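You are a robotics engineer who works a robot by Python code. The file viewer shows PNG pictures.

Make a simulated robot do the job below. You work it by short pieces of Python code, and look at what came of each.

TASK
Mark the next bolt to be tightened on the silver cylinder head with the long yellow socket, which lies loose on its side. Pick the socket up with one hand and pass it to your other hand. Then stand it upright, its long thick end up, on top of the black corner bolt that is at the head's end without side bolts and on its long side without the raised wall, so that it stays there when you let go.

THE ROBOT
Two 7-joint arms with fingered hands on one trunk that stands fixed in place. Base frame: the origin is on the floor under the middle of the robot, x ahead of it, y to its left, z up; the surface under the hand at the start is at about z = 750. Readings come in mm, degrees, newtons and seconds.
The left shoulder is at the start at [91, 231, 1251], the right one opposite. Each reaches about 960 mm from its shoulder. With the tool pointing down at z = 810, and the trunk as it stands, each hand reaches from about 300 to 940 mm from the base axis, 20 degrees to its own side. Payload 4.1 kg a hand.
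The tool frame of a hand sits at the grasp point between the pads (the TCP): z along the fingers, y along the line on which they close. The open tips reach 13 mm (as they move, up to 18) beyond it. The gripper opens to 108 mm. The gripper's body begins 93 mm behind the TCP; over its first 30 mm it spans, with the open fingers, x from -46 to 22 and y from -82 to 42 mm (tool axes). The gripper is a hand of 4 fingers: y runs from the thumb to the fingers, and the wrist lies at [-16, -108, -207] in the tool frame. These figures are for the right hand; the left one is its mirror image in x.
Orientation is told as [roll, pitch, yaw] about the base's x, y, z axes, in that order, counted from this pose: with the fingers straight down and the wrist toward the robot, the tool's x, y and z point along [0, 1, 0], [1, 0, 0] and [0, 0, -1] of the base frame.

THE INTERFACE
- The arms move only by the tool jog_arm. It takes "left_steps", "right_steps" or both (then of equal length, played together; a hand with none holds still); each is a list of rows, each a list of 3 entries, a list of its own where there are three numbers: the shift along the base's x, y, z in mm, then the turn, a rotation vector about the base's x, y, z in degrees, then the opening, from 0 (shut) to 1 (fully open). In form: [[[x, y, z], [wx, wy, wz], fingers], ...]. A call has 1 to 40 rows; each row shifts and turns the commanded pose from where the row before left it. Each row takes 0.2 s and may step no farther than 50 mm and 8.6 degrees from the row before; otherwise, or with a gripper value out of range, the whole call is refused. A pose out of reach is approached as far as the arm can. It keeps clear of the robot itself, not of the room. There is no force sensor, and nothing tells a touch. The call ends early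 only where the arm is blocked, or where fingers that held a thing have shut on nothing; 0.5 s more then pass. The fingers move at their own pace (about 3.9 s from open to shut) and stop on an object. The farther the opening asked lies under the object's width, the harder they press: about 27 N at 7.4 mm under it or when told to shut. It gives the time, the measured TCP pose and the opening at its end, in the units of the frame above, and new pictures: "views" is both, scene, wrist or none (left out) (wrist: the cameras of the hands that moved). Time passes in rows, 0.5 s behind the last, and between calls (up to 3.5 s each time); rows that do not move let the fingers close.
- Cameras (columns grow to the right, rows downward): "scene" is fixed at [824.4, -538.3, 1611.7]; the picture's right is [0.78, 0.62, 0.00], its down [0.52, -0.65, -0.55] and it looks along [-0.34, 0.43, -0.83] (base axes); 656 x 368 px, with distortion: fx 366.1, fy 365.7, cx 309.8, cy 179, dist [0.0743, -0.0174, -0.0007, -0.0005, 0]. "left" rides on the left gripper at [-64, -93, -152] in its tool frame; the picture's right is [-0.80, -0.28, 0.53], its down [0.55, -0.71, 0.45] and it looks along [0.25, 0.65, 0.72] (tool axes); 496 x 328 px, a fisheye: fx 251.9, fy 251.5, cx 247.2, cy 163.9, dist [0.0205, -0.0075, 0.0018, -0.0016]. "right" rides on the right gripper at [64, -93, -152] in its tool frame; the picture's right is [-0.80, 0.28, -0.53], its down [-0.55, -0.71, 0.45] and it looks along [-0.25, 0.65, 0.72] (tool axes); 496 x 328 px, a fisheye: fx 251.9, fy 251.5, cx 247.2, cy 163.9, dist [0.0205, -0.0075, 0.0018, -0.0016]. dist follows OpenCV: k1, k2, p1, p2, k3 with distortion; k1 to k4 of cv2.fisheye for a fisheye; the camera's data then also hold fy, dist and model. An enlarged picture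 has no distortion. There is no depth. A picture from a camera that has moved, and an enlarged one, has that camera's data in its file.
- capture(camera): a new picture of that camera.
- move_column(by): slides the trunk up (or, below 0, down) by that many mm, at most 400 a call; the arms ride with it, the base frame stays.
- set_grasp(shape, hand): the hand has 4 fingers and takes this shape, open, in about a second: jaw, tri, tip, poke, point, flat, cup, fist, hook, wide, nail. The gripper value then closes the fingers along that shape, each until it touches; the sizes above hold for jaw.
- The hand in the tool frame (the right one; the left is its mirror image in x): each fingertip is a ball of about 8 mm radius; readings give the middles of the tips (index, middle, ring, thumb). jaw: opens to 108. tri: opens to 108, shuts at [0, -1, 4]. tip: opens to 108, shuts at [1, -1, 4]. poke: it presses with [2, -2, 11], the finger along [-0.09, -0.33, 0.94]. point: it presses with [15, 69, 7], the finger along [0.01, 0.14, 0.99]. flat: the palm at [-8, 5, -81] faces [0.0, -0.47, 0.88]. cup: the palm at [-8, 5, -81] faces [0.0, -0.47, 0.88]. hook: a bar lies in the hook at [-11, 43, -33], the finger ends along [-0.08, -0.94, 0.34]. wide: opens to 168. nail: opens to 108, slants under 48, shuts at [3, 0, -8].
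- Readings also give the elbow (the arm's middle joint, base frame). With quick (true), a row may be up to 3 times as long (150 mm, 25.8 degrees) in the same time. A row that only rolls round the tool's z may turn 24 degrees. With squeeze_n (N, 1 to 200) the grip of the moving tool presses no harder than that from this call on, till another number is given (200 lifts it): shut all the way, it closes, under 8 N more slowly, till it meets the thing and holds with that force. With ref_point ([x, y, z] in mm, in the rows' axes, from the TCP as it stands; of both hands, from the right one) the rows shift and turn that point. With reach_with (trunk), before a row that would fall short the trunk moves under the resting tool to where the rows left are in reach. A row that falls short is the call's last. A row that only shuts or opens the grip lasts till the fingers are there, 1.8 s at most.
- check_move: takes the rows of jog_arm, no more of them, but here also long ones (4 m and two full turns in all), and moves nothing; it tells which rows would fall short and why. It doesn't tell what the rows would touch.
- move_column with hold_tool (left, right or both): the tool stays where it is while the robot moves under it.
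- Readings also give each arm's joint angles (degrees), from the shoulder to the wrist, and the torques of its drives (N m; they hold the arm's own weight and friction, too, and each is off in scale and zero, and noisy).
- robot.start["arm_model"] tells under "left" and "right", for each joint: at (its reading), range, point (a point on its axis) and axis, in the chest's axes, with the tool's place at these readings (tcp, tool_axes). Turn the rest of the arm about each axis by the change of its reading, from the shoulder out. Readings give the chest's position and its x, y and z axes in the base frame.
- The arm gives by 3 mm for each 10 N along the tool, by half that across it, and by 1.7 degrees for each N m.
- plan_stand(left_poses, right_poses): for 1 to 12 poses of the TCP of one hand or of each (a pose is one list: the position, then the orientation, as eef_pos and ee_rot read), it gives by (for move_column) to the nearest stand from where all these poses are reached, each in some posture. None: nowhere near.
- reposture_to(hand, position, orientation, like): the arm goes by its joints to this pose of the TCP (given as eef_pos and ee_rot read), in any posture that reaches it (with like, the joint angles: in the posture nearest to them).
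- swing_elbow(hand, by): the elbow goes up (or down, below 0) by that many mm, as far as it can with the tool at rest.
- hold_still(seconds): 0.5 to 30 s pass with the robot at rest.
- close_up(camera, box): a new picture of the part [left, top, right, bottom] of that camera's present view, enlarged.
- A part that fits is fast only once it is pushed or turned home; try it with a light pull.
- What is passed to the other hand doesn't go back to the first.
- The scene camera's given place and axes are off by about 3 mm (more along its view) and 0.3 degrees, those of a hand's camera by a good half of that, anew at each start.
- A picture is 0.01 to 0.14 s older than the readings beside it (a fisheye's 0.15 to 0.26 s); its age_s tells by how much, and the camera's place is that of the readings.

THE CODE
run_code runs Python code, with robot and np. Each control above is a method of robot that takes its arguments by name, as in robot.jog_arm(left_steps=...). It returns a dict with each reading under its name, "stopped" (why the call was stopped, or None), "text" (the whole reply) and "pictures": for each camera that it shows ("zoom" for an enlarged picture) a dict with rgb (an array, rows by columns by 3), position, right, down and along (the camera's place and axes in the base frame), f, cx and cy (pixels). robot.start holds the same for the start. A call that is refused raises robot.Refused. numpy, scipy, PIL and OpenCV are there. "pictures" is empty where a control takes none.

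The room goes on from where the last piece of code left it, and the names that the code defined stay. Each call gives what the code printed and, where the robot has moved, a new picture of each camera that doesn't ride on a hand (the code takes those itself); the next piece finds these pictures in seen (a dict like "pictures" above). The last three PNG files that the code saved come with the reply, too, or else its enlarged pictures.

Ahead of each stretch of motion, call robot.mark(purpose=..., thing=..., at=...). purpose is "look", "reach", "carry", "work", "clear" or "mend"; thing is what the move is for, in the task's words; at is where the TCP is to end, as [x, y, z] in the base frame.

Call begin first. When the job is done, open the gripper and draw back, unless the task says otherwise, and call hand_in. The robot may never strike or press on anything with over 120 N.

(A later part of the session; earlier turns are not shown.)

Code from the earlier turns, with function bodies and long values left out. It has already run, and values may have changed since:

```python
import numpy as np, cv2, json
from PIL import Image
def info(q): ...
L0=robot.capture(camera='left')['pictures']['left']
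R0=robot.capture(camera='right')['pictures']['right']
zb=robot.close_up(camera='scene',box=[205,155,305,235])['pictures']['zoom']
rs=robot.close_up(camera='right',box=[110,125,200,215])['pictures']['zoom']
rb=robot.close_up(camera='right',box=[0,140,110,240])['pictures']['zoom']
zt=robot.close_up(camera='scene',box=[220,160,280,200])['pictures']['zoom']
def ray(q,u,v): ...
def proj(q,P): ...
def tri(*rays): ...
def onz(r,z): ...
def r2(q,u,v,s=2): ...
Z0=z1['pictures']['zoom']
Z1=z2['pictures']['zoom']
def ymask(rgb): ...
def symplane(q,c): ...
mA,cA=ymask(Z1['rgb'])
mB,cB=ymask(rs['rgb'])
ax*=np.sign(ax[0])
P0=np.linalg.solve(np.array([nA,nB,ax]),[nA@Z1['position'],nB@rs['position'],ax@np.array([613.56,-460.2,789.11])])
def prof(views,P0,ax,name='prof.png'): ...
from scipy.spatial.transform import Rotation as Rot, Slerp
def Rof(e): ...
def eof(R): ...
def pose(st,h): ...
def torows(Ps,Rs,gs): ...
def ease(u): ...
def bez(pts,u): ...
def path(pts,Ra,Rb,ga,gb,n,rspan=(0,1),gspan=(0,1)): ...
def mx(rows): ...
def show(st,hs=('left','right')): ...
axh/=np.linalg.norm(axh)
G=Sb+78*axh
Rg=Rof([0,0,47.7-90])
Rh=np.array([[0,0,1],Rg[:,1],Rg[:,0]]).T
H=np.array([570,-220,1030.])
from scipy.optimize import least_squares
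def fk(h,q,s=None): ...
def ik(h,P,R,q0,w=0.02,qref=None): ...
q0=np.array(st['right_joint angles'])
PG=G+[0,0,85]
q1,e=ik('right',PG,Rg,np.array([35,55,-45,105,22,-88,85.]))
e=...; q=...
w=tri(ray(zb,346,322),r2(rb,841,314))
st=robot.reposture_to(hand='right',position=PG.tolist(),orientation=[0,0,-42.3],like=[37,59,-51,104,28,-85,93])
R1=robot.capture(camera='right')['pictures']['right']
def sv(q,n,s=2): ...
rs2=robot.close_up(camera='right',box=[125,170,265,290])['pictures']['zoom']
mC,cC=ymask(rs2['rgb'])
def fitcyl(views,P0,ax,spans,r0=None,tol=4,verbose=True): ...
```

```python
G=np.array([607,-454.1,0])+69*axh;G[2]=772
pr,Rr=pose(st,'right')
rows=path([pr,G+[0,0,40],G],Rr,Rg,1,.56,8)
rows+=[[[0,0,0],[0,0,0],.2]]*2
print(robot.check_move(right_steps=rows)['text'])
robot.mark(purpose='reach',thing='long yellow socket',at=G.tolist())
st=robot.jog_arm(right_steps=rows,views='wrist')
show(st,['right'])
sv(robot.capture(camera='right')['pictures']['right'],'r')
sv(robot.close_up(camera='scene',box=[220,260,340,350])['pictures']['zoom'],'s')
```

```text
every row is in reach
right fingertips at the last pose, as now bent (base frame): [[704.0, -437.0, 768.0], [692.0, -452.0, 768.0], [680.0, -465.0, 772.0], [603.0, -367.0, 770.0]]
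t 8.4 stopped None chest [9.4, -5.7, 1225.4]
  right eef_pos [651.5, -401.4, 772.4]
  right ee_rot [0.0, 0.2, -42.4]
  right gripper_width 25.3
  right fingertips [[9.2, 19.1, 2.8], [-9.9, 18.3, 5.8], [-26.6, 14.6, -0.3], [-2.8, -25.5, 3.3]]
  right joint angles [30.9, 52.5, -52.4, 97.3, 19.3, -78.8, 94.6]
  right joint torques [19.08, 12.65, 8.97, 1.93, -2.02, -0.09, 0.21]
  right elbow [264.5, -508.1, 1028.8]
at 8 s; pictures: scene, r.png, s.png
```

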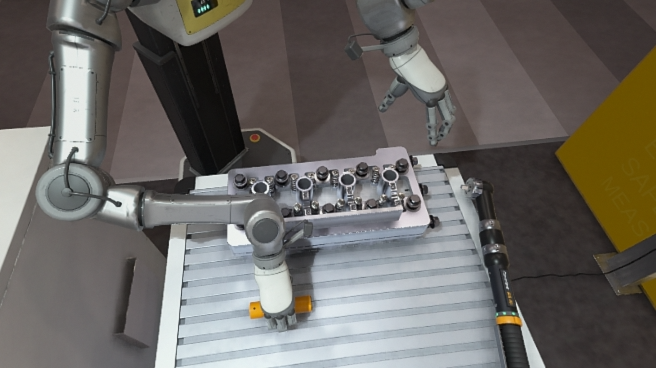

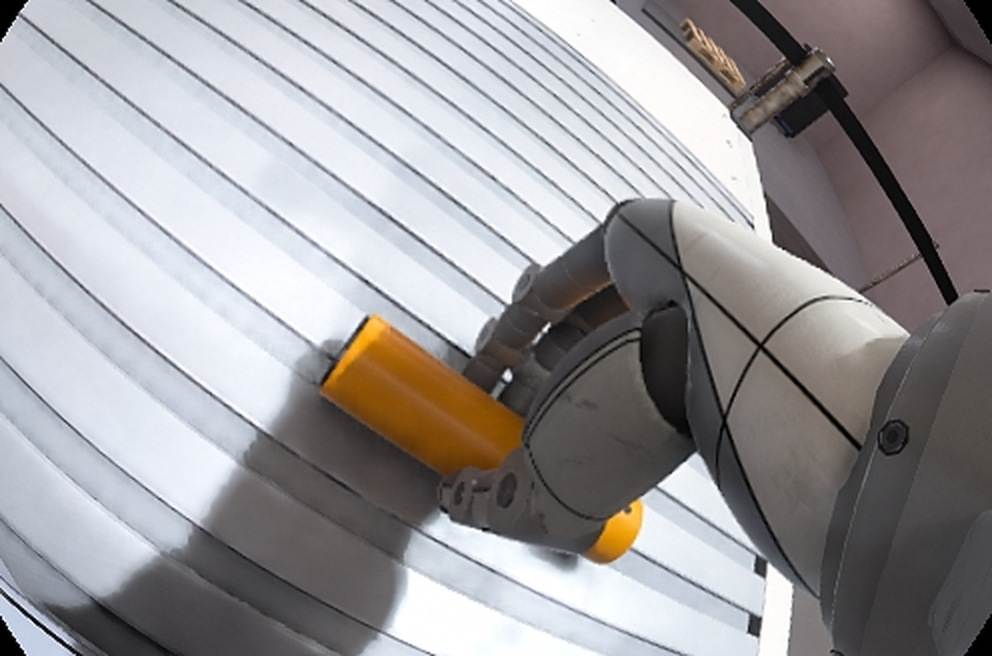

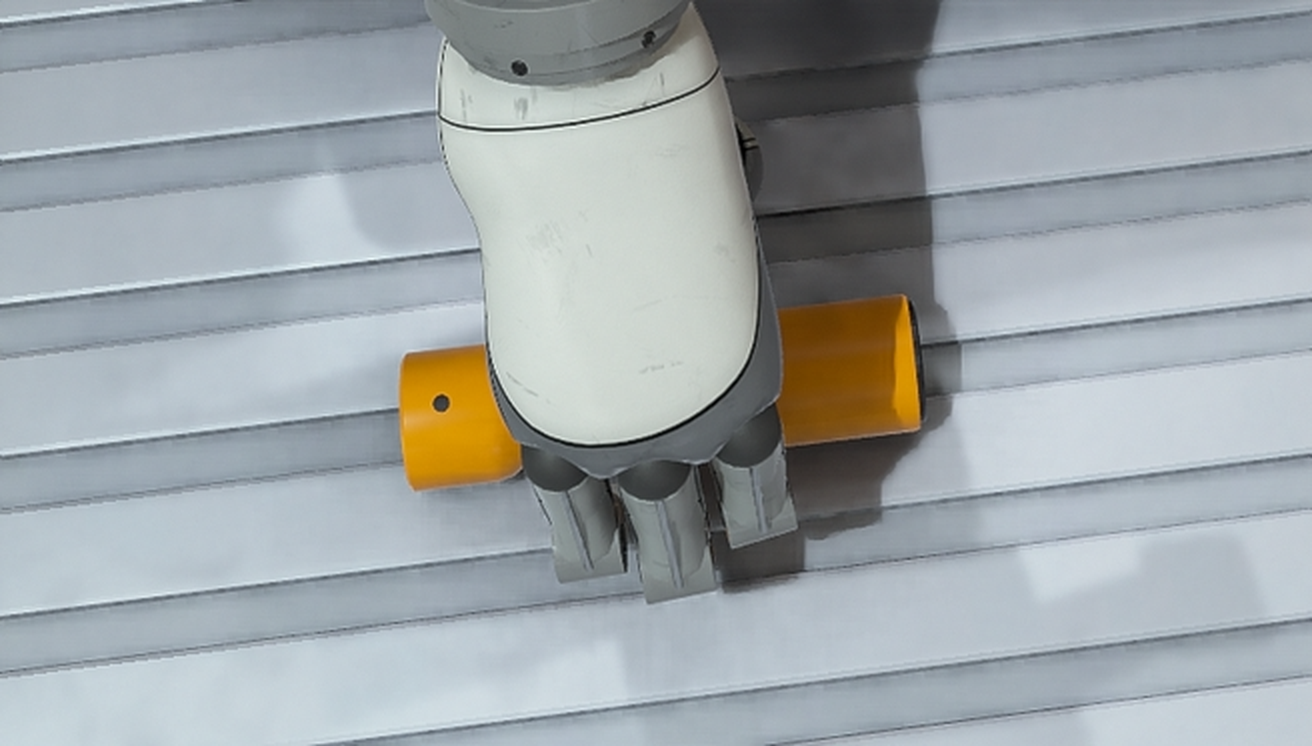

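```python
def ycont(q,amin=150):
    hsv=cv2.cvtColor(q['rgb'],cv2.COLOR_RGB2HSV)
    m=((hsv[...,0]>8)&(hsv[...,0]<30)&(hsv[...,1]>120)&(hsv[...,2]>60)).astype(np.uint8)
    cs,_=cv2.findContours(m,cv2.RETR_EXTERNAL,cv2.CHAIN_APPROX_NONE)
    return np.vstack([c[:,0] for c in cs if cv2.contourArea(c)>amin]).astype(float)
cu=lambda cam,box: robot.close_up(camera=cam,box=[int(b) for b in box])['pictures']['zoom']
a=cu('right',[150,145,335,295]);b=cu('scene',[235,280,330,335])
pr,Rr=pose(st,'right')
Pb=pr+Rr@[-78,-4,0]
views=[(b,ycont(b)),(a,ycont(a))]
P,A,r=fitcyl(views,Pb,Rr[:,0],[(4,20),(90,130)],tol=6)
print(Rr.T@(P-pr),Rr.T@A,r, Rr.T@(P+78*A-pr))
prof(views,P,A);sv(a,'r')
```

```text
view 0 -1 177 0.04 1.17
  view 0 1 186 0.04 1.81
  view 1 -1 108 -0.1 0.19
  view 1 1 162 -0.16 2.24
[-78.    -8.14   2.25] [1.   0.04 0.01] 16.929825376169642 [-0.07 -5.02  3.19]
at 8 s; pictures: prof.png, r.png
```

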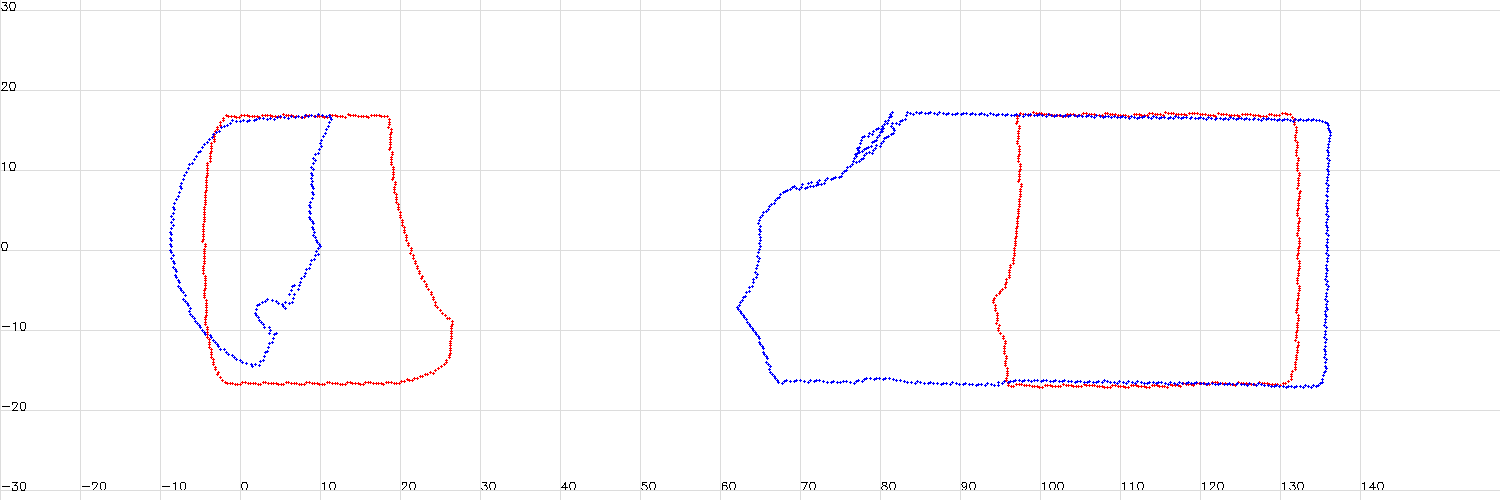

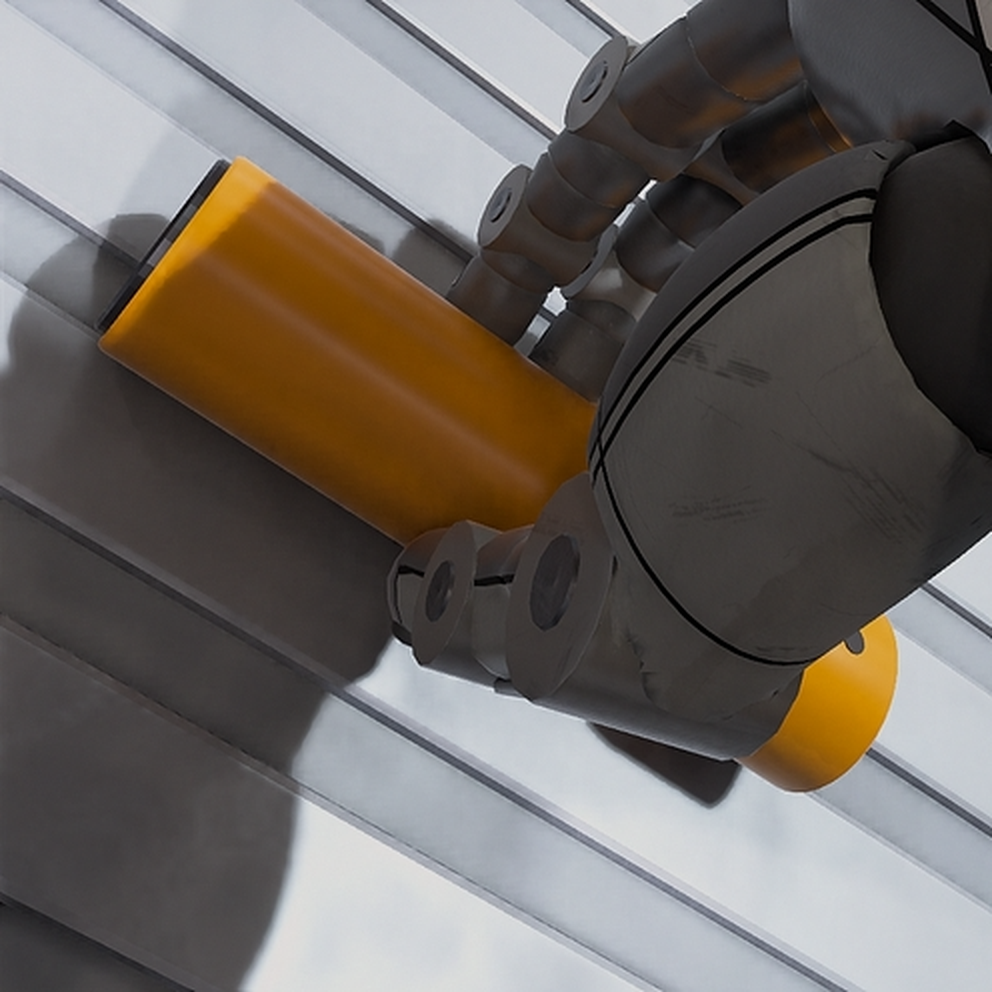

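```python
H=np.array([590,-220,1020.])
RL=Rof([0,0,-42.3])
pl,Rl=pose(st,'left');pr,Rr=pose(st,'right')
n=20
rr=path([pr,pr+[0,0,130],H+[15,-70,-10],H],Rr,Rh,.2,.2,n,rspan=(.15,1))
LP=H+[0,0,105]
ll=path([pl,(pl+LP)/2+[0,40,30],LP],Rl,RL,1,.6,n,rspan=(0,1),gspan=(.4,1))
print(mx(rr),mx(ll))
c=robot.check_move(left_steps=ll,right_steps=rr);print(c['text'],c.keys())
def cloud(h,P,R):
    s=1 if h=='right' else -1
    pts=np.array([[64,-93,-152,30],[-12,-20,-100,45],[-12,-60,-140,45],[-16,-108,-207,55],[-10,35,-55,35],[-5,-45,-55,25],[0,30,0,12],[0,-30,0,12]],float)
    pts[:,0]*=s;return pts[:,:3]@R.T+P,pts[:,3]
def sim(P,R,rows):
    out=[]
    for r in rows:
        P=P+r[0];R=Rot.from_rotvec(np.radians(r[1])).as_matrix()@R;out.append((P,R))
    return out
for (a1,b1),(a2,b2) in zip(sim(pl,Rl,ll),sim(pr,Rr,rr)):
    c1,r1=cloud('left',a1,b1);c2,r2_=cloud('right',a2,b2)
    print(np.round(a2),round((np.linalg.norm(c1[:,None]-c2[None],axis=2)-r1[:,None]-r2_[None]).min()),np.round(c2[0]),np.round(c2[3]))
```

```text
(np.float64(22.449896884443017), np.float64(6.613070578382352)) (np.float64(14.03959628691697), np.float64(2.638469534955871))
every row is in reach
left fingertips at the last pose, as now bent (base frame): [[628.0, -266.0, 1121.0], [640.0, -252.0, 1121.0], [653.0, -239.0, 1125.0], [548.0, -172.0, 1123.0]]
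right fingertips at the last pose, as now bent (base frame): [[608.0, -232.0, 1028.0], [608.0, -230.0, 1009.0], [603.0, -232.0, 992.0], [574.0, -202.0, 1017.0]] dict_keys(['stopped', 'text', 'every row is in reach', 'left fingertips at the last pose, as now bent (base frame)', 'right fingertips at the last pose, as now bent (base frame)', 'pictures'])
[ 651. -401.  784.] 250 [ 626. -292.  936.] [ 561. -341.  991.]
[ 651. -400.  797.] 242 [ 626. -290.  949.] [ 561. -340. 1004.]
[ 650. -398.  813.] 231 [ 625. -288.  965.] [ 560. -337. 1020.]
[ 649. -394.  830.] 223 [ 618. -291.  985.] [ 551. -342. 1036.]
[ 646. -389.  848.] 214 [ 608. -293. 1007.] [ 539. -347. 1052.]
[ 644. -382.  867.] 206 [ 597. -296. 1029.] [ 526. -352. 1067.]
[ 640. -373.  887.] 197 [ 583. -298. 1051.] [ 510. -356. 1080.]
[ 636. -362.  906.] 190 [ 568. -300. 1071.] [ 493. -360. 1091.]
[ 631. -350.  924.] 183 [ 551. -300. 1088.] [ 475. -362. 1098.]
[ 626. -337.  941.] 174 [ 534. -301. 1103.] [ 458. -362. 1102.]
[ 621. -323.  957.] 163 [ 517. -300. 1113.] [ 441. -361. 1101.]
[ 616. -308.  971.] 153 [ 500. -298. 1120.] [ 425. -358. 1097.]
[ 611. -294.  984.] 146 [ 484. -296. 1124.] [ 411. -353. 1090.]
[ 607. -280.  994.] 140 [ 469. -293. 1123.] [ 399. -347. 1080.]
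[ 602. -267. 1002.] 121 [ 456. -290. 1120.] [ 390. -340. 1067.]
[ 599. -254. 1009.] 107 [ 445. -286. 1114.] [ 382. -332. 1054.]
[ 596. -243. 1014.] 97 [ 435. -281. 1107.] [ 377. -323. 1040.]
[ 593. -234. 1017.] 88 [ 428. -277. 1099.] [ 374. -315. 1026.]
[ 591. -226. 1019.] 83 [ 423. -273. 1091.] [ 372. -307. 1014.]
[ 590. -220. 1020.] 81 [ 419. -270. 1084.] [ 371. -300. 1004.]
at 8 s; pictures: scene
```

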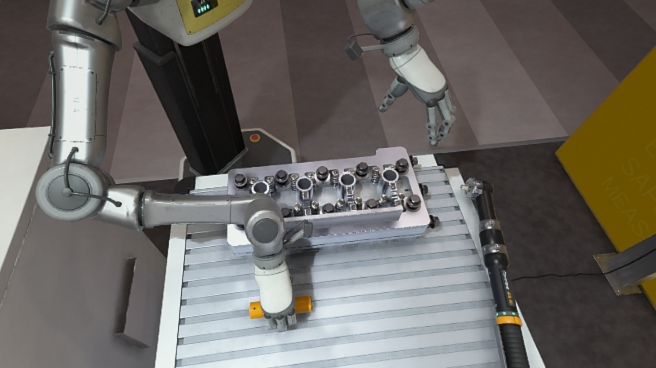

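```python
H=np.array([595,-220,1030.]);LP=H+[0,0,105]
rr=path([pr,pr+[0,0,135],H+[15,-70,-10],H],Rr,Rh,.2,.2,n,rspan=(.15,1))
ll=path([pl,(pl+LP)/2+[0,40,35],LP],Rl,RL,1,.6,n,rspan=(0,1),gspan=(.4,1))
assert 'every row is in reach' in robot.check_move(left_steps=ll,right_steps=rr)['text']
robot.mark(purpose='carry',thing='long yellow socket, to the other hand',at=H.tolist())
st=robot.jog_arm(left_steps=ll,right_steps=rr)
show(st)
Lp=robot.capture(camera='left')['pictures']['left'];Rp=robot.capture(camera='right')['pictures']['right']
sv(Lp,'l');sv(Rp,'r')
```

```text
t 10.5 stopped stopped in row 9 (right hand): the held thing left the tool; the commanded pose is now the measured one chest [9.7, -7.6, 1227.3]
  left eef_pos [642.6, -84.3, 1110.9]
  left ee_rot [-0.1, 0.2, -16.2]
  left gripper_width 102.3
  left fingertips [[-9.4, 60.4, 4.3], [10.6, 61.5, 3.4], [28.4, 61.1, -0.5], [7.5, -60.0, 1.9]]
  left joint angles [105.2, 35.0, -84.1, 86.3, -103.3, 65.1, -116.4]
  left joint torques [23.16, 6.72, 7.03, -2.48, 0.43, -0.76, -0.23]
  left elbow [450.9, 285.6, 1377.8]
  right eef_pos [636.7, -361.3, 914.4]
  right ee_rot [23.5, -0.2, -42.3]
  right gripper_width 20.2
  right fingertips [[8.3, 18.3, 3.2], [-10.7, 18.5, 4.1], [-27.0, 18.8, 0.0], [-1.0, -19.4, 3.1]]
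  right joint angles [23.1, 62.0, -37.1, 120.3, 22.2, -74.7, 105.5]
  right joint torques [16.1, 13.2, 9.83, 3.31, -1.81, 0.25, 0.14]
  right elbow [213.9, -557.1, 1061.2]
at 11 s; pictures: scene, l.png, r.png
```

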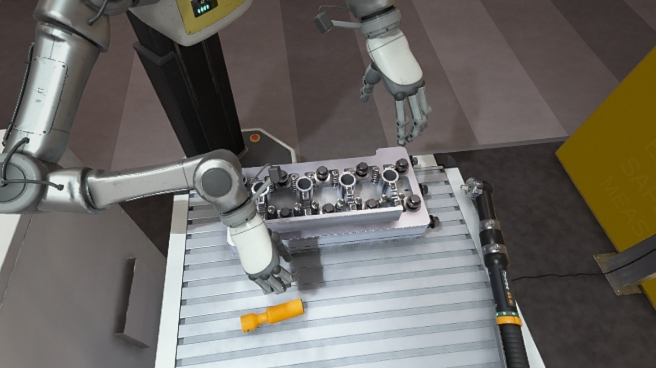

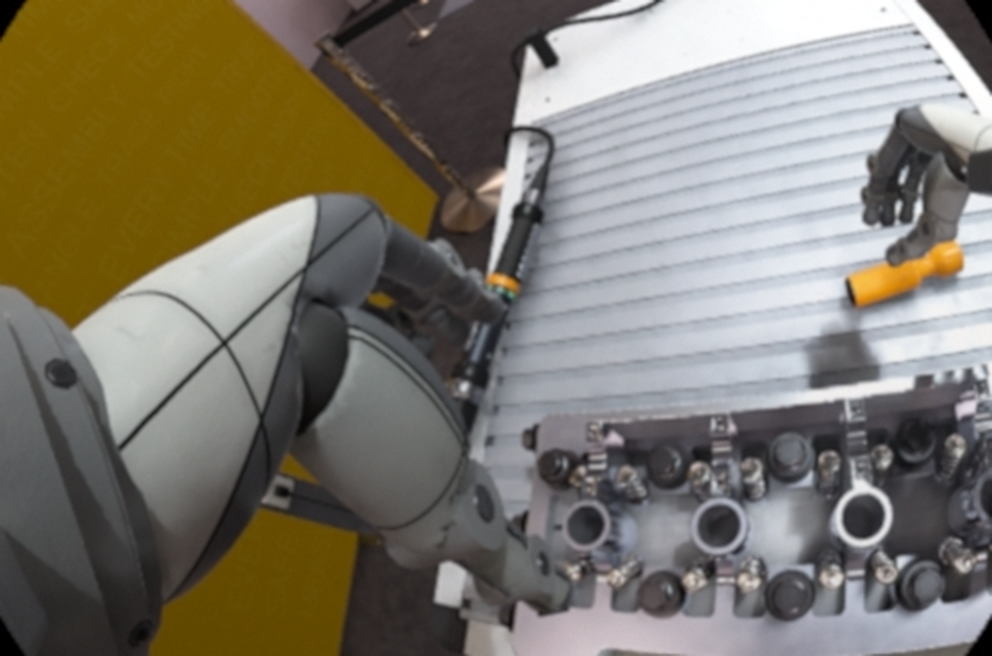

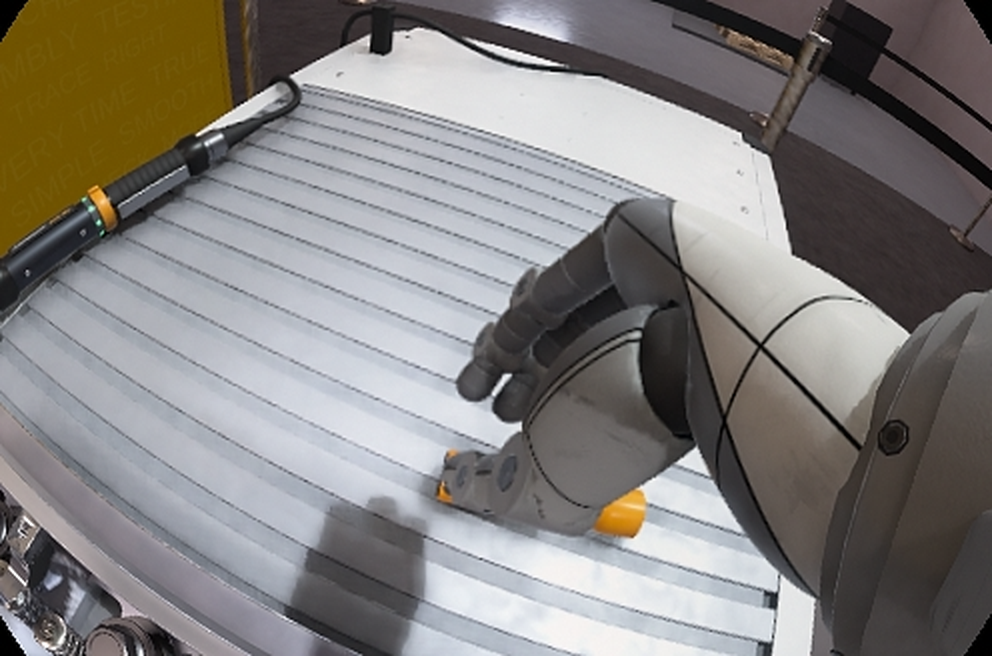

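```python
b=cu('scene',[220,240,330,345]);sv(b,'s')
a=cu('left',[405,40,496,165]);sv(a,'l')
c_=cu('right',[210,110,340,280]);sv(c_,'r')
```

```text
at 11 s; pictures: s.png, l.png, r.png
```

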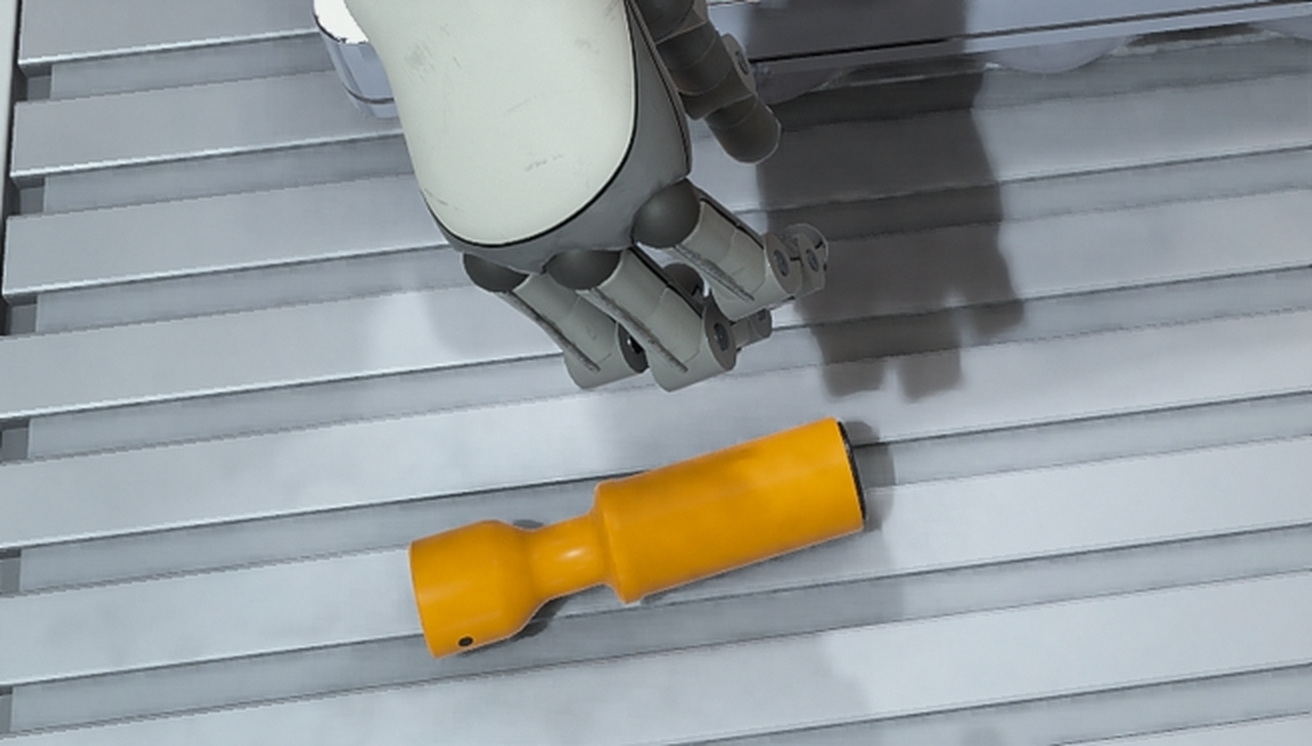

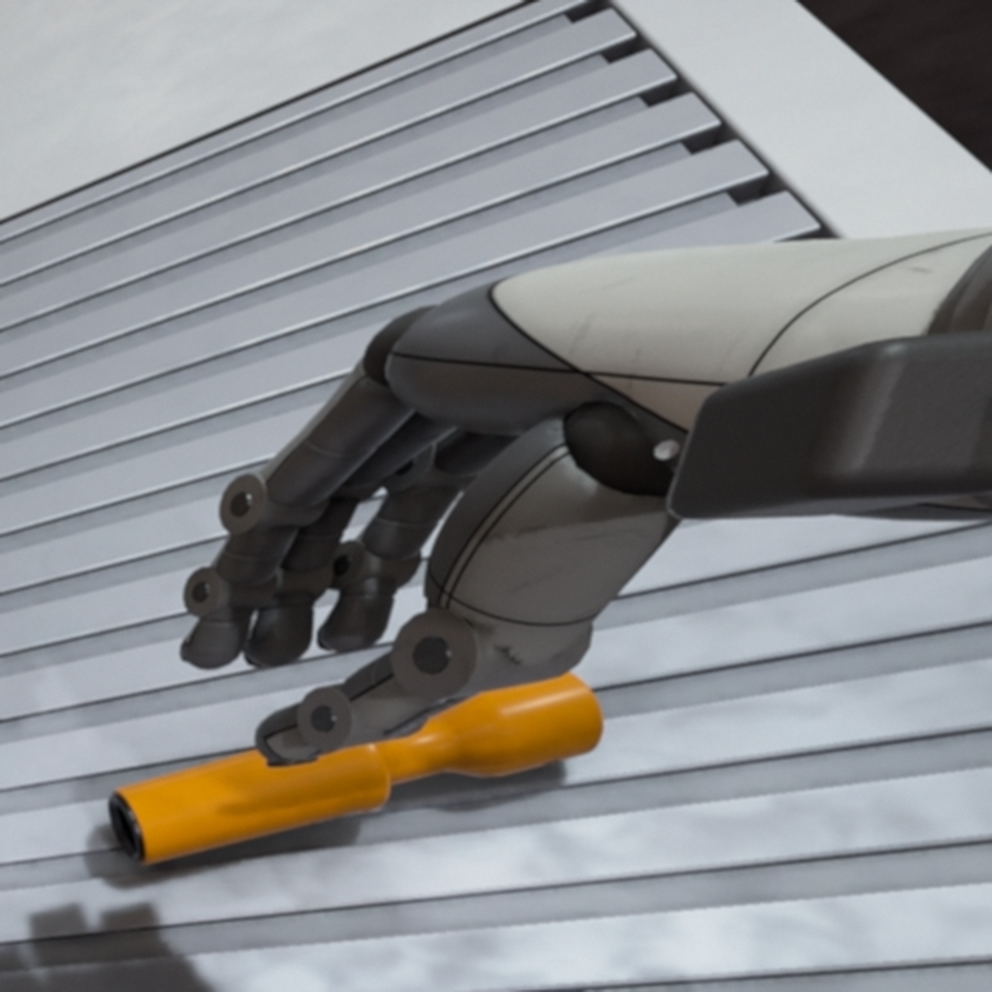

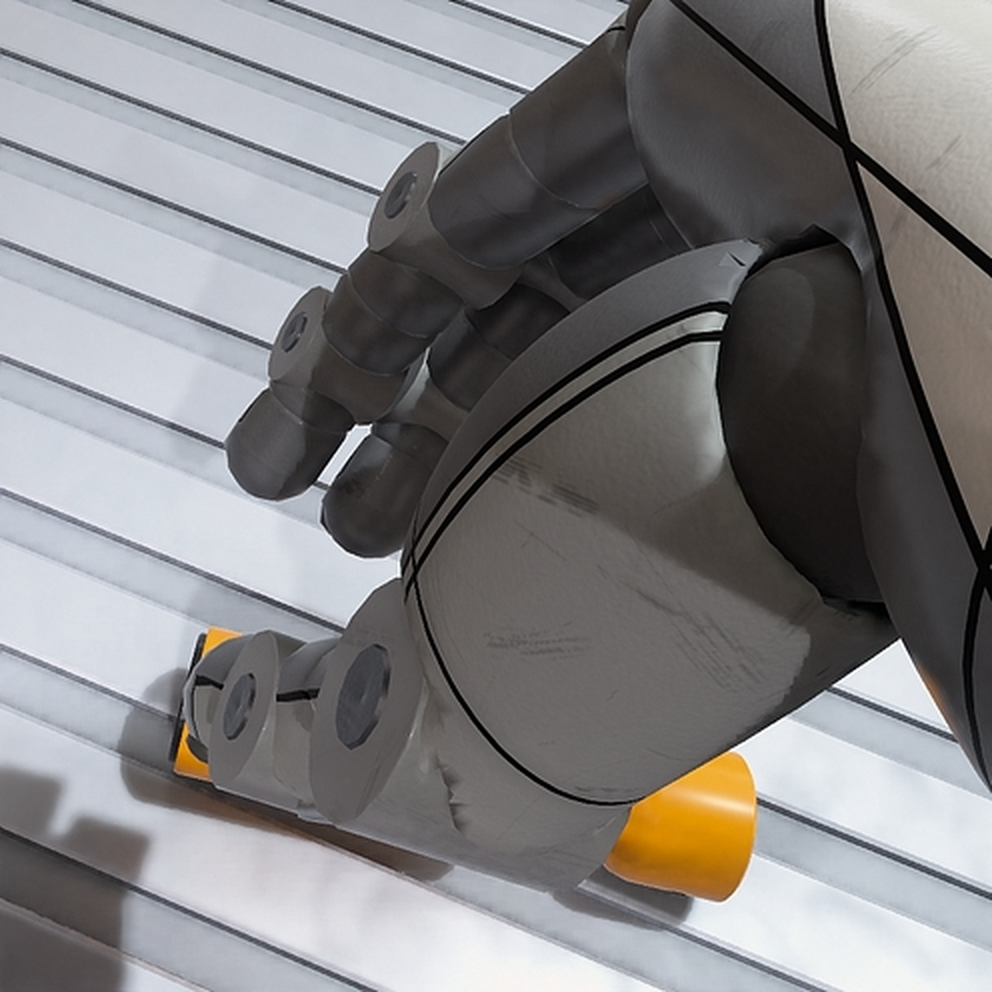

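```python
S2,L2,R2=b,a,c_
pr,Rr=pose(st,'right');st2=st
HF={'iPIP':[(L2,243,503),(R2,402,193),(S2,782,262)],'iDIP':[(L2,203,591),(R2,294,331),(S2,811,257)],'tMCP':[(L2,432,654),(R2,363,695)],'tIP':[(L2,321,717),(R2,239,706),(S2,740,60)]}
for k,v in HF.items():
    P,e=tri(*[r2(*x) for x in v]);print(k,Rr.T@(P-pr),e)
Pb=onz(r2(S2,422,600),770);Pt=onz(r2(S2,848,474),770);A=(Pt-Pb)/np.linalg.norm(Pt-Pb);print(Pb,Pt)
views=[(S2,ycont(S2)),(L2,ycont(L2)),(R2,ycont(R2))]
P2,A2,r=fitcyl(views,Pb,A,[(4,20),(70,130)],tol=5);print(P2,A2,r)
prof(views,P2,A2)
L2h=cu('left',[350,200,496,320]);sv(L2h,'l')
S2h=cu('scene',[285,150,430,235]);sv(S2h,'s')
```

```text
iPIP [ 19.52  33.55 -39.45] [0.86, 2.23, 1.45]
iDIP [ 17.54  25.07 -14.11] [0.51, 2.3, 1.86]
tMCP [ 18.32 -44.94 -62.33] [0.48, 0.48]
tIP [  9.2  -30.85 -21.67] [0.32, 2.28, 2.49]
[ 596.71 -486.88  770.  ] [ 674.53 -377.7   770.  ]
  view 0 -1 129 -0.09 0.58
  view 0 1 120 -0.08 0.18
  view 1 -1 101 0.59 1.76
  view 1 1 121 0.2 0.24
  view 2 -1 25 -1.45 2.22
  view 2 1 35 -0.62 0.25
[ 597.14 -487.18  772.23] [ 0.58  0.82 -0.  ] 16.942627902255015
at 11 s; pictures: prof.png, l.png, s.png
```

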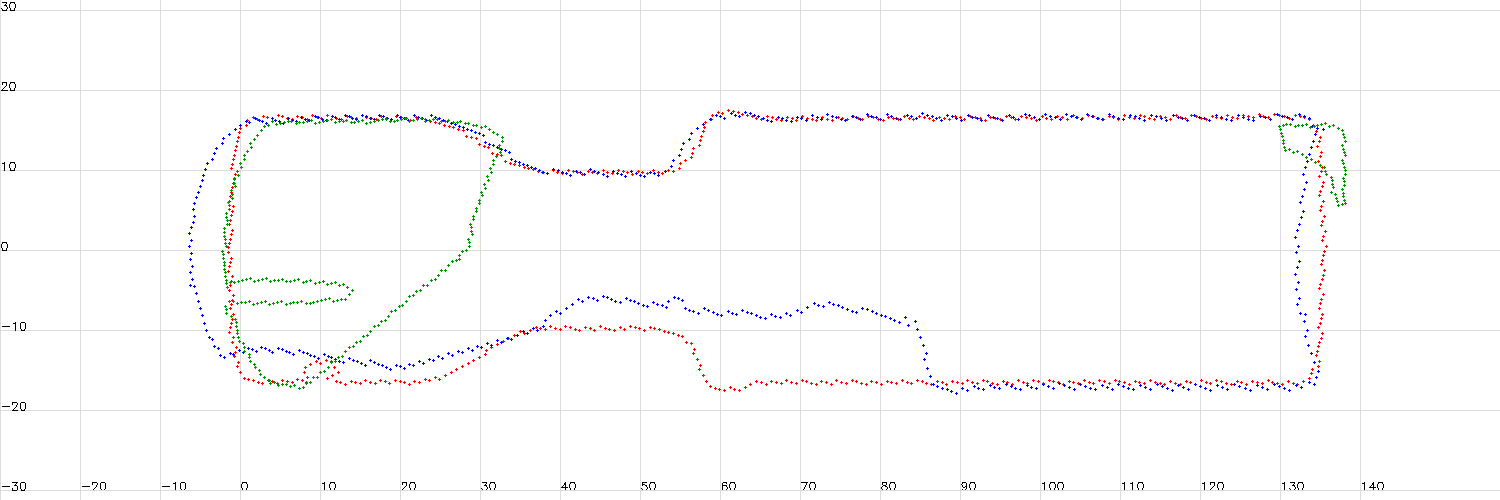

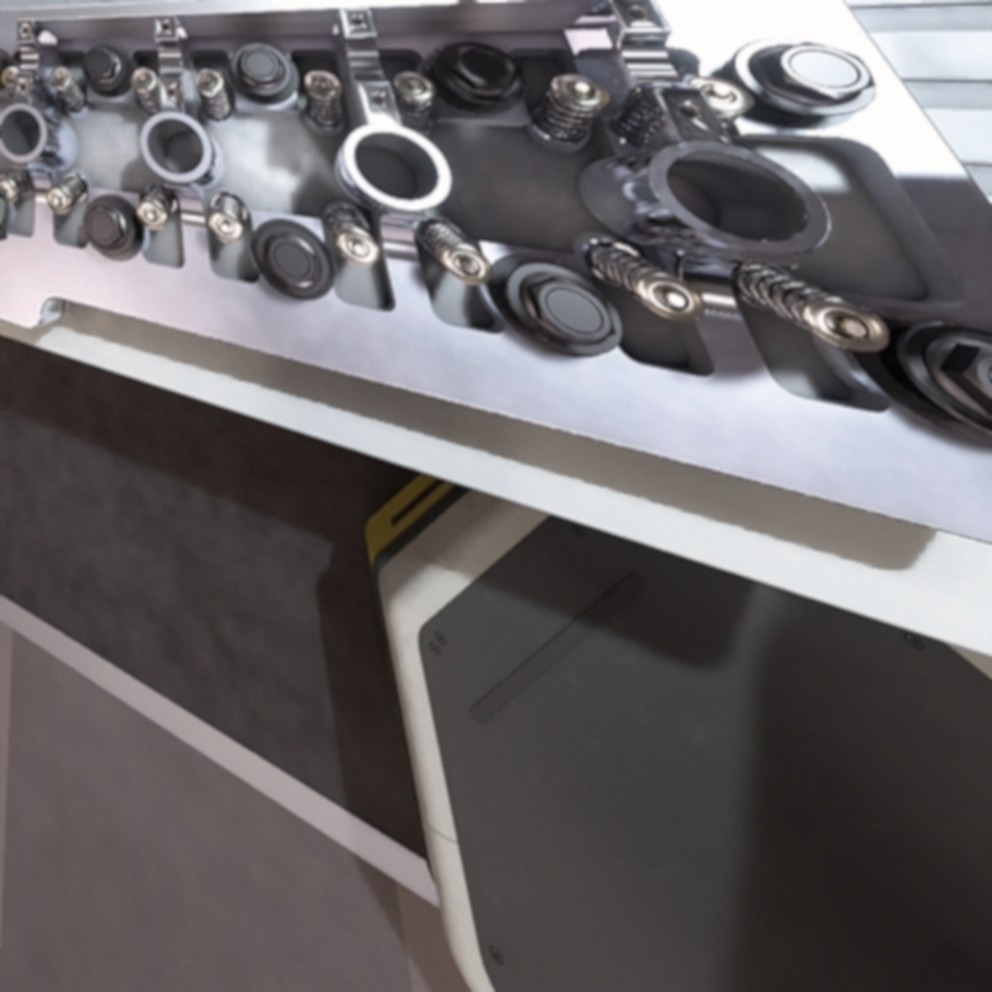

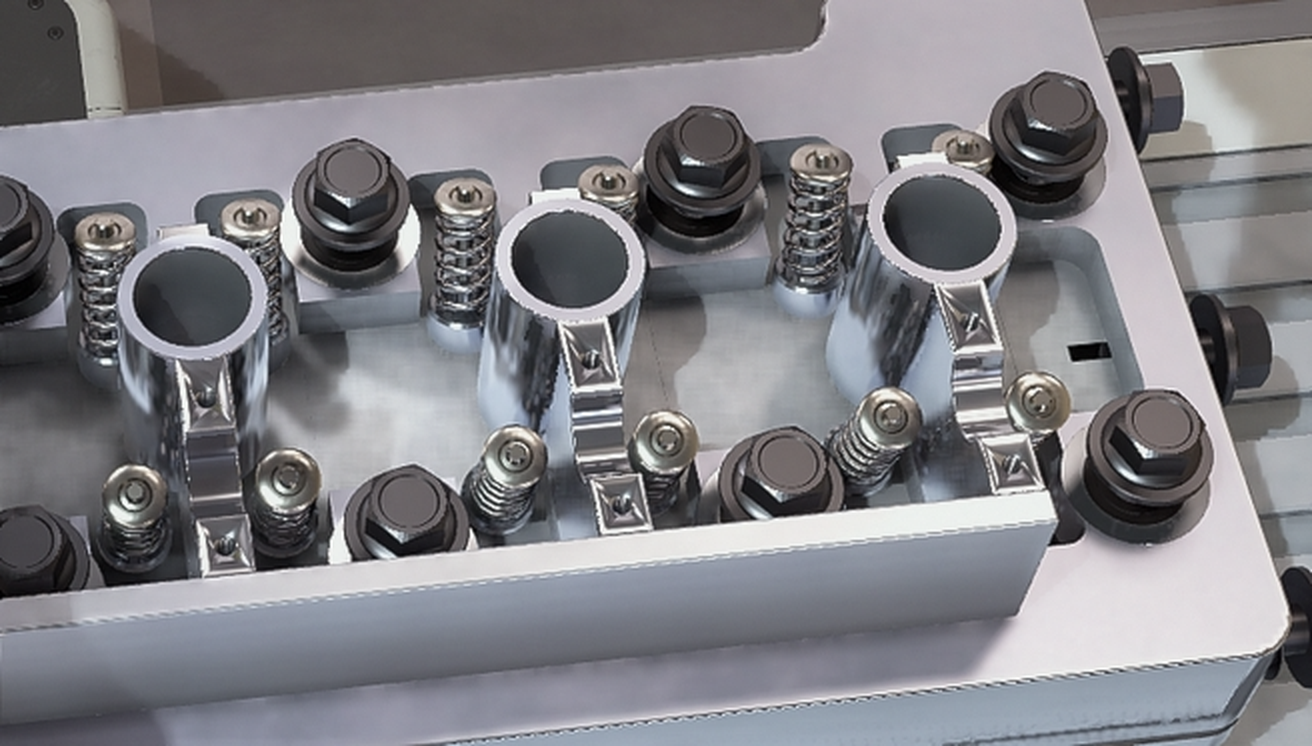

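```python
CAMID={}
def tag(q,cam): q['cam']=cam; return q
for q in [Z0,Z1,zb,zt,S2,S2h]: tag(q,0)
for q in [L0,Lp,L2,L2h]: tag(q,1)
for q in [R0,rs,rb,R1,rs2,Rp,R2]: tag(q,2)
def cu(cam,box): return tag(robot.close_up(camera=cam,box=[int(b) for b in box])['pictures']['zoom'],['scene','left','right'].index(cam))
PTS={'target':[(zt,459,320),(rb,74,598)],'corner2':[(zb,514.5,572.5),(rb,706,494),(L2h,822,69)],'bolt2':[(zt,1237,247),(rb,98,208),(L2h,574,311)],
'tube1':[(zt,847,525),(rb,384,328),(L2h,735,198)],'spring1':[(zt,694,361),(rb,168,461),(L2h,853,328)],'spring2':[(zt,1008,330),(rb,175,312),(L2h,678,299)],
'tube2':[(S2h,193,297),(L2h,394,168),(L0,958,568),(R0,58,217)],'tube3':[(S2h,570,259),(L2h,174,146),(L0,801,537),(R0,68,134)],'tube4':[(S2h,942,222),(L2h,20,133),(L0,650,497),(R0,81,69)],
'bolt3':[(S2h,353,169),(L2h,292,260)],'bolt4':[(S2h,709,133),(L2h,107,228)],'fbolt3':[(S2h,409,498),(L2h,261,65),(L0,893,468)],'fbolt4':[(S2h,790,459),(L2h,102,63)],
'pin':[(Z1,306.5,486.5),(rs,655,678)],**HF}
def rays(q,c): return np.array([ray(q,u,v)[1] for u,v in c])
def cylcoords(O,D,P,A,r=17):
    n=np.cross(A,D);sn=np.linalg.norm(n,axis=1);n=n/sn[:,None]
    W=O-P;rho=(W*n).sum(1);cs=D@A
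    t=((W@A)-cs*(W*D).sum(1))/sn**2
    return rho,t,np.sqrt(np.clip(r*r-rho**2,0,None))*cs/sn,sn
def sockobs(q,P,A,spans=((3,21),(69,131)),ends=(0,1),tol=2,etol=5,c=None,k=10):
    c=ycont(q) if c is None else c
    h,w=q['rgb'].shape[:2];c=c[(c[:,0]>1)&(c[:,1]>1)&(c[:,0]<w-2)&(c[:,1]<h-2)]
    D=rays(q,c);O=np.tile(q['position'],(len(D),1));rho,t,dt,sn=cylcoords(O,D,P,A)
    out=[]
    def add(m,kind):
        i=np.where(m)[0]
        if len(i)>=8: out.append((q,D[i[np.linspace(0,len(i)-1,min(len(i),30)).astype(int)]],kind))
    sp=np.any([(t>a)&(t<b) for a,b in spans],0)
    add(sp&(abs(rho-17)<tol),'side');add(sp&(abs(rho+17)<tol),'side')
    if 0 in ends: add((abs(rho)<13)&(abs(t-abs(dt))<etol),'bot')
    if 1 in ends: add((abs(rho)<13)&(abs(t-dt-135)<etol),'top')
    return out
SOCK={'s0':[P0-11*ax,ax,None],'s2':[P2,A2,None]}
SOCK['s0'][2]=sockobs(Z1,*SOCK['s0'][:2],c=cA)+sockobs(rs,*SOCK['s0'][:2],c=cB,ends=(1,))+sockobs(rs2,*SOCK['s0'][:2],c=cC,spans=((72,131),),ends=(1,))
SOCK['s2'][2]=sockobs(S2,P2,A2)+sockobs(L2,P2,A2,spans=((90,131),))+sockobs(R2,P2,A2,spans=((4,20),),ends=(0,),tol=1.5)[::2]
pk=lambda q:(q['cam'],)+tuple(np.round(q['position'],1))
def BA(PTS,SOCK,extra=None,verbose=True):
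    poses=sorted({pk(o[0]) for v in PTS.values() for o in v}|{pk(o[0]) for v in SOCK.values() for o in v[2]})
    poses=[p for p in poses if p[0]>0]
    pr_={k:[(o[0],r2(*o)[1]) for o in v] for k,v in PTS.items()}
    x0=[np.zeros(18),np.zeros(6*len(poses)),[17,135.]]+[tri(*[r2(*o) for o in v])[0] for v in PTS.values()]+[np.r_[v[0],v[1]*100] for v in SOCK.values()]
    x0=np.concatenate(x0);i1=18+6*len(poses)
    def corr(x,q,D):
        M=np.array([q['right'],q['down'],q['along']]).T;e=x[6*q['cam']:6*q['cam']+6].copy()
        if q['cam']>0 and pk(q) in poses: j=18+6*poses.index(pk(q));e=e+x[j:j+6]
        w=M@np.radians(e[3:]);D=D+np.cross(w,D)
        return q['position']+M@e[:3],D/np.linalg.norm(D,axis=-1,keepdims=True)
    def un(x):
        pts={k:x[i1+2+3*i:i1+5+3*i] for i,k in enumerate(PTS)};j=i1+2+3*len(PTS)
        so={k:(x[j+6*i:j+6*i+3],x[j+6*i+3:j+6*i+6]) for i,k in enumerate(SOCK)}
        return pts,so
    def f(x,rep=False):
        pts,so=un(x);r,L=x[i1:i1+2]
        res=[x[:6]/[2,2,3.5,.2,.2,.2],x[6:18]/np.tile([1.2,1.2,1.8,.12,.12,.12],2),x[18:i1]/np.tile([.3,.3,.3,.06,.06,.06],len(poses))]
        for k,v in pr_.items():
            ee=[]
            for q,d in v:
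                o,d=corr(x,q,d);e=np.cross(pts[k]-o,d);ee.append(round(float(np.linalg.norm(e)),2))
                res.append(e/np.hypot(.25,.6*np.linalg.norm(pts[k]-o)/q['f']))
            if rep: print(k,pts[k],ee)
        for k,v in SOCK.items():
            P,A=so[k];res.append([np.linalg.norm(A)-100]);A=A/np.linalg.norm(A);ee=[]
            for q,D,kind in v[2]:
                o,D=corr(x,q,D);rho,t,dt,sn=cylcoords(np.tile(o,(len(D),1)),D,P,A,r);px=.5*np.linalg.norm(o-P)/q['f']
                e=abs(rho)+px-r if kind=='side' else ((t-abs(dt))*sn-px if kind=='bot' else (t-dt-L)*sn+px)
                ee.append((q['cam'],kind,round(float(np.median(e)),2),round(float(e.std()),2)))
                res.append(e/(np.sqrt(len(e))*(.12 if kind=='side' else .4)))
            if rep: print(k,P,np.round(A,4).tolist(),ee)
        if extra: res.append(extra(pts,{k:(p,a/np.linalg.norm(a)) for k,(p,a) in so.items()}))
        return np.concatenate(res)
    s=least_squares(f,x0,loss='soft_l1')
    if verbose: f(s.x,True);print('cams',s.x[:18].reshape(3,6),'r,L',s.x[i1:i1+2])
    sd=np.sqrt(np.diag(np.linalg.pinv(s.jac.T@s.jac)))
    pts,so=un(s.x)
    return pts,{k:(p,a/np.linalg.norm(a)) for k,(p,a) in so.items()},un(sd),lambda q,D:corr(s.x,q,D)
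def extra(p,s):
    tz=np.array([p['tube%d'%i][2] for i in (1,2,3,4)])
    return np.r_[(tz-tz.mean())/.3,((s['s0'][0]+68*s['s0'][1])[2]-(s['s2'][0]+68*s['s2'][1])[2])/.6,s['s0'][1][2]/.012,s['s2'][1][2]/.012]
pts,so,sd,corr=BA(PTS,SOCK,extra);print(sd[1],sd[0]['target'])
```

```text
target [ 387.27 -251.56  872.75] [0.02, 0.08]
corner2 [ 463.38 -327.82  873.01] [0.13, 0.17, 0.46]
bolt2 [ 459.62 -180.45  873.75] [0.08, 0.33, 0.09]
tube1 [ 459.62 -252.46  895.33] [0.13, 0.32, 1.07]
spring1 [ 417.21 -238.48  875.36] [0.14, 1.28, 0.62]
spring2 [ 445.98 -209.99  875.82] [0.17, 1.76, 0.43]
tube2 [ 531.66 -180.36  895.46] [0.18, 1.26, 0.24, 2.08]
tube3 [ 603.17 -108.64  895.47] [0.16, 0.19, 0.43, 0.79]
tube4 [674.82 -36.93 895.51] [0.11, 0.11, 0.72, 1.73]
bolt3 [ 531.42 -109.09  874.39] [0.03, 0.16]
bolt4 [602.51 -36.89 874.13] [0.25, 3.04]
fbolt3 [ 606.44 -183.58  873.81] [0.08, 1.07, 1.63]
fbolt4 [ 678.52 -112.88  875.56] [0.22, 2.84]
pin [ 616.57 -457.41  785.63] [0.06, 0.07]
iPIP [ 665.25 -380.37  957.5 ] [0.52, 0.1, 0.39]
iDIP [ 664.76 -368.62  933.46] [0.27, 0.1, 0.06]
tMCP [ 601.66 -339.92  970.71] [0.02, 0.01]
tIP [ 616.19 -338.92  936.96] [0.61, 0.07, 0.57]
s0 [ 600.31 -462.03  770.82] [0.6731, 0.7396, 0.0008] [(0, 'side', 0.01, 0.11), (0, 'side', 0.03, 0.11), (0, 'bot', -0.1, 0.46), (0, 'top', -0.11, 0.15), (2, 'side', -0.18, 0.13), (2, 'side', -0.19, 0.17), (2, 'top', -0.26, 0.15), (2, 'side', 0.13, 0.09), (2, 'side', 0.11, 0.12), (2, 'top', 0.33, 0.1)]
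s2 [ 599.42 -486.37  772.4 ] [0.5753, 0.8179, -0.0085] [(0, 'side', -0.16, 0.17), (0, 'side', -0.2, 0.16), (0, 'bot', 0.3, 0.4), (0, 'top', -0.32, 0.17), (1, 'side', 0.23, 0.24), (1, 'side', 0.29, 0.24), (1, 'bot', -0.0, 2.3), (1, 'top', 0.33, 0.25), (2, 'side', -0.03, 0.13), (2, 'bot', -1.0, 2.8)]
cams [[ 3.06 -0.64  1.31 -0.08  0.15  0.01]
 [-0.15  0.2   3.55 -0.03 -0.03  0.02]
 [ 0.24 -0.23  0.99  0.09 -0.17  0.13]] r,L [ 17.1 137.8]
{'s0': (array([1.  , 1.04, 2.09]), array([0.69, 0.76, 0.51])), 's2': (array([1.04, 1.06, 2.07]), array([0.63, 0.84, 0.72]))} [1.28 1.11 2.03]
at 11 s; pictures: none, as the robot has not moved
```

```python
def around(cam,full,P,half):
    u,v=proj(full,P)[0];h,w=full['rgb'].shape[:2]
    hx,hy=(half*1.76,half) if cam=='scene' else (half,half)
    u=np.clip(u,hx,w-hx);v=np.clip(v,hy,h-hy)
    return cu(cam,[u-hx,v-hy,u+hx,v+hy])
def ortho(q,C,half=25,s=8):
    g=(np.arange(2*half*s)+.5)/s-half
    X,Y=np.meshgrid(g,-g)
    uv=proj(q,np.c_[X.ravel()+C[0],Y.ravel()+C[1],np.full(X.size,C[2])]).astype(np.float32)
    return cv2.remap(q['rgb'],uv[:,0].reshape(X.shape),uv[:,1].reshape(X.shape),cv2.INTER_CUBIC)
SC=tag(robot.capture(camera='scene')['pictures']['scene'],0)
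names=['bolt2','bolt3','bolt4','fbolt3','fbolt4','corner2']
cen={k:onz(r2(*PTS[k][0]),877) for k in names}
LB={k:around('left',Lp,cen[k],30) for k in names}
def mark(im):
    im=np.clip(255*(im/255.)**.6,0,255).astype(np.uint8);c=im.shape[0]//2
    cv2.drawMarker(im,(c,c),(255,0,0),0,10);return im
t=[mark(ortho(LB[k],cen[k])) for k in names]
Image.fromarray(np.vstack([np.hstack(t[:3]),np.hstack(t[3:])])).save('ol.png')
t=[mark(ortho(PTS[k][0][0],cen[k])) for k in names]
Image.fromarray(np.vstack([np.hstack(t[:3]),np.hstack(t[3:])])).save('os.png')
```

```text
at 11 s; pictures: ol.png, os.png
```

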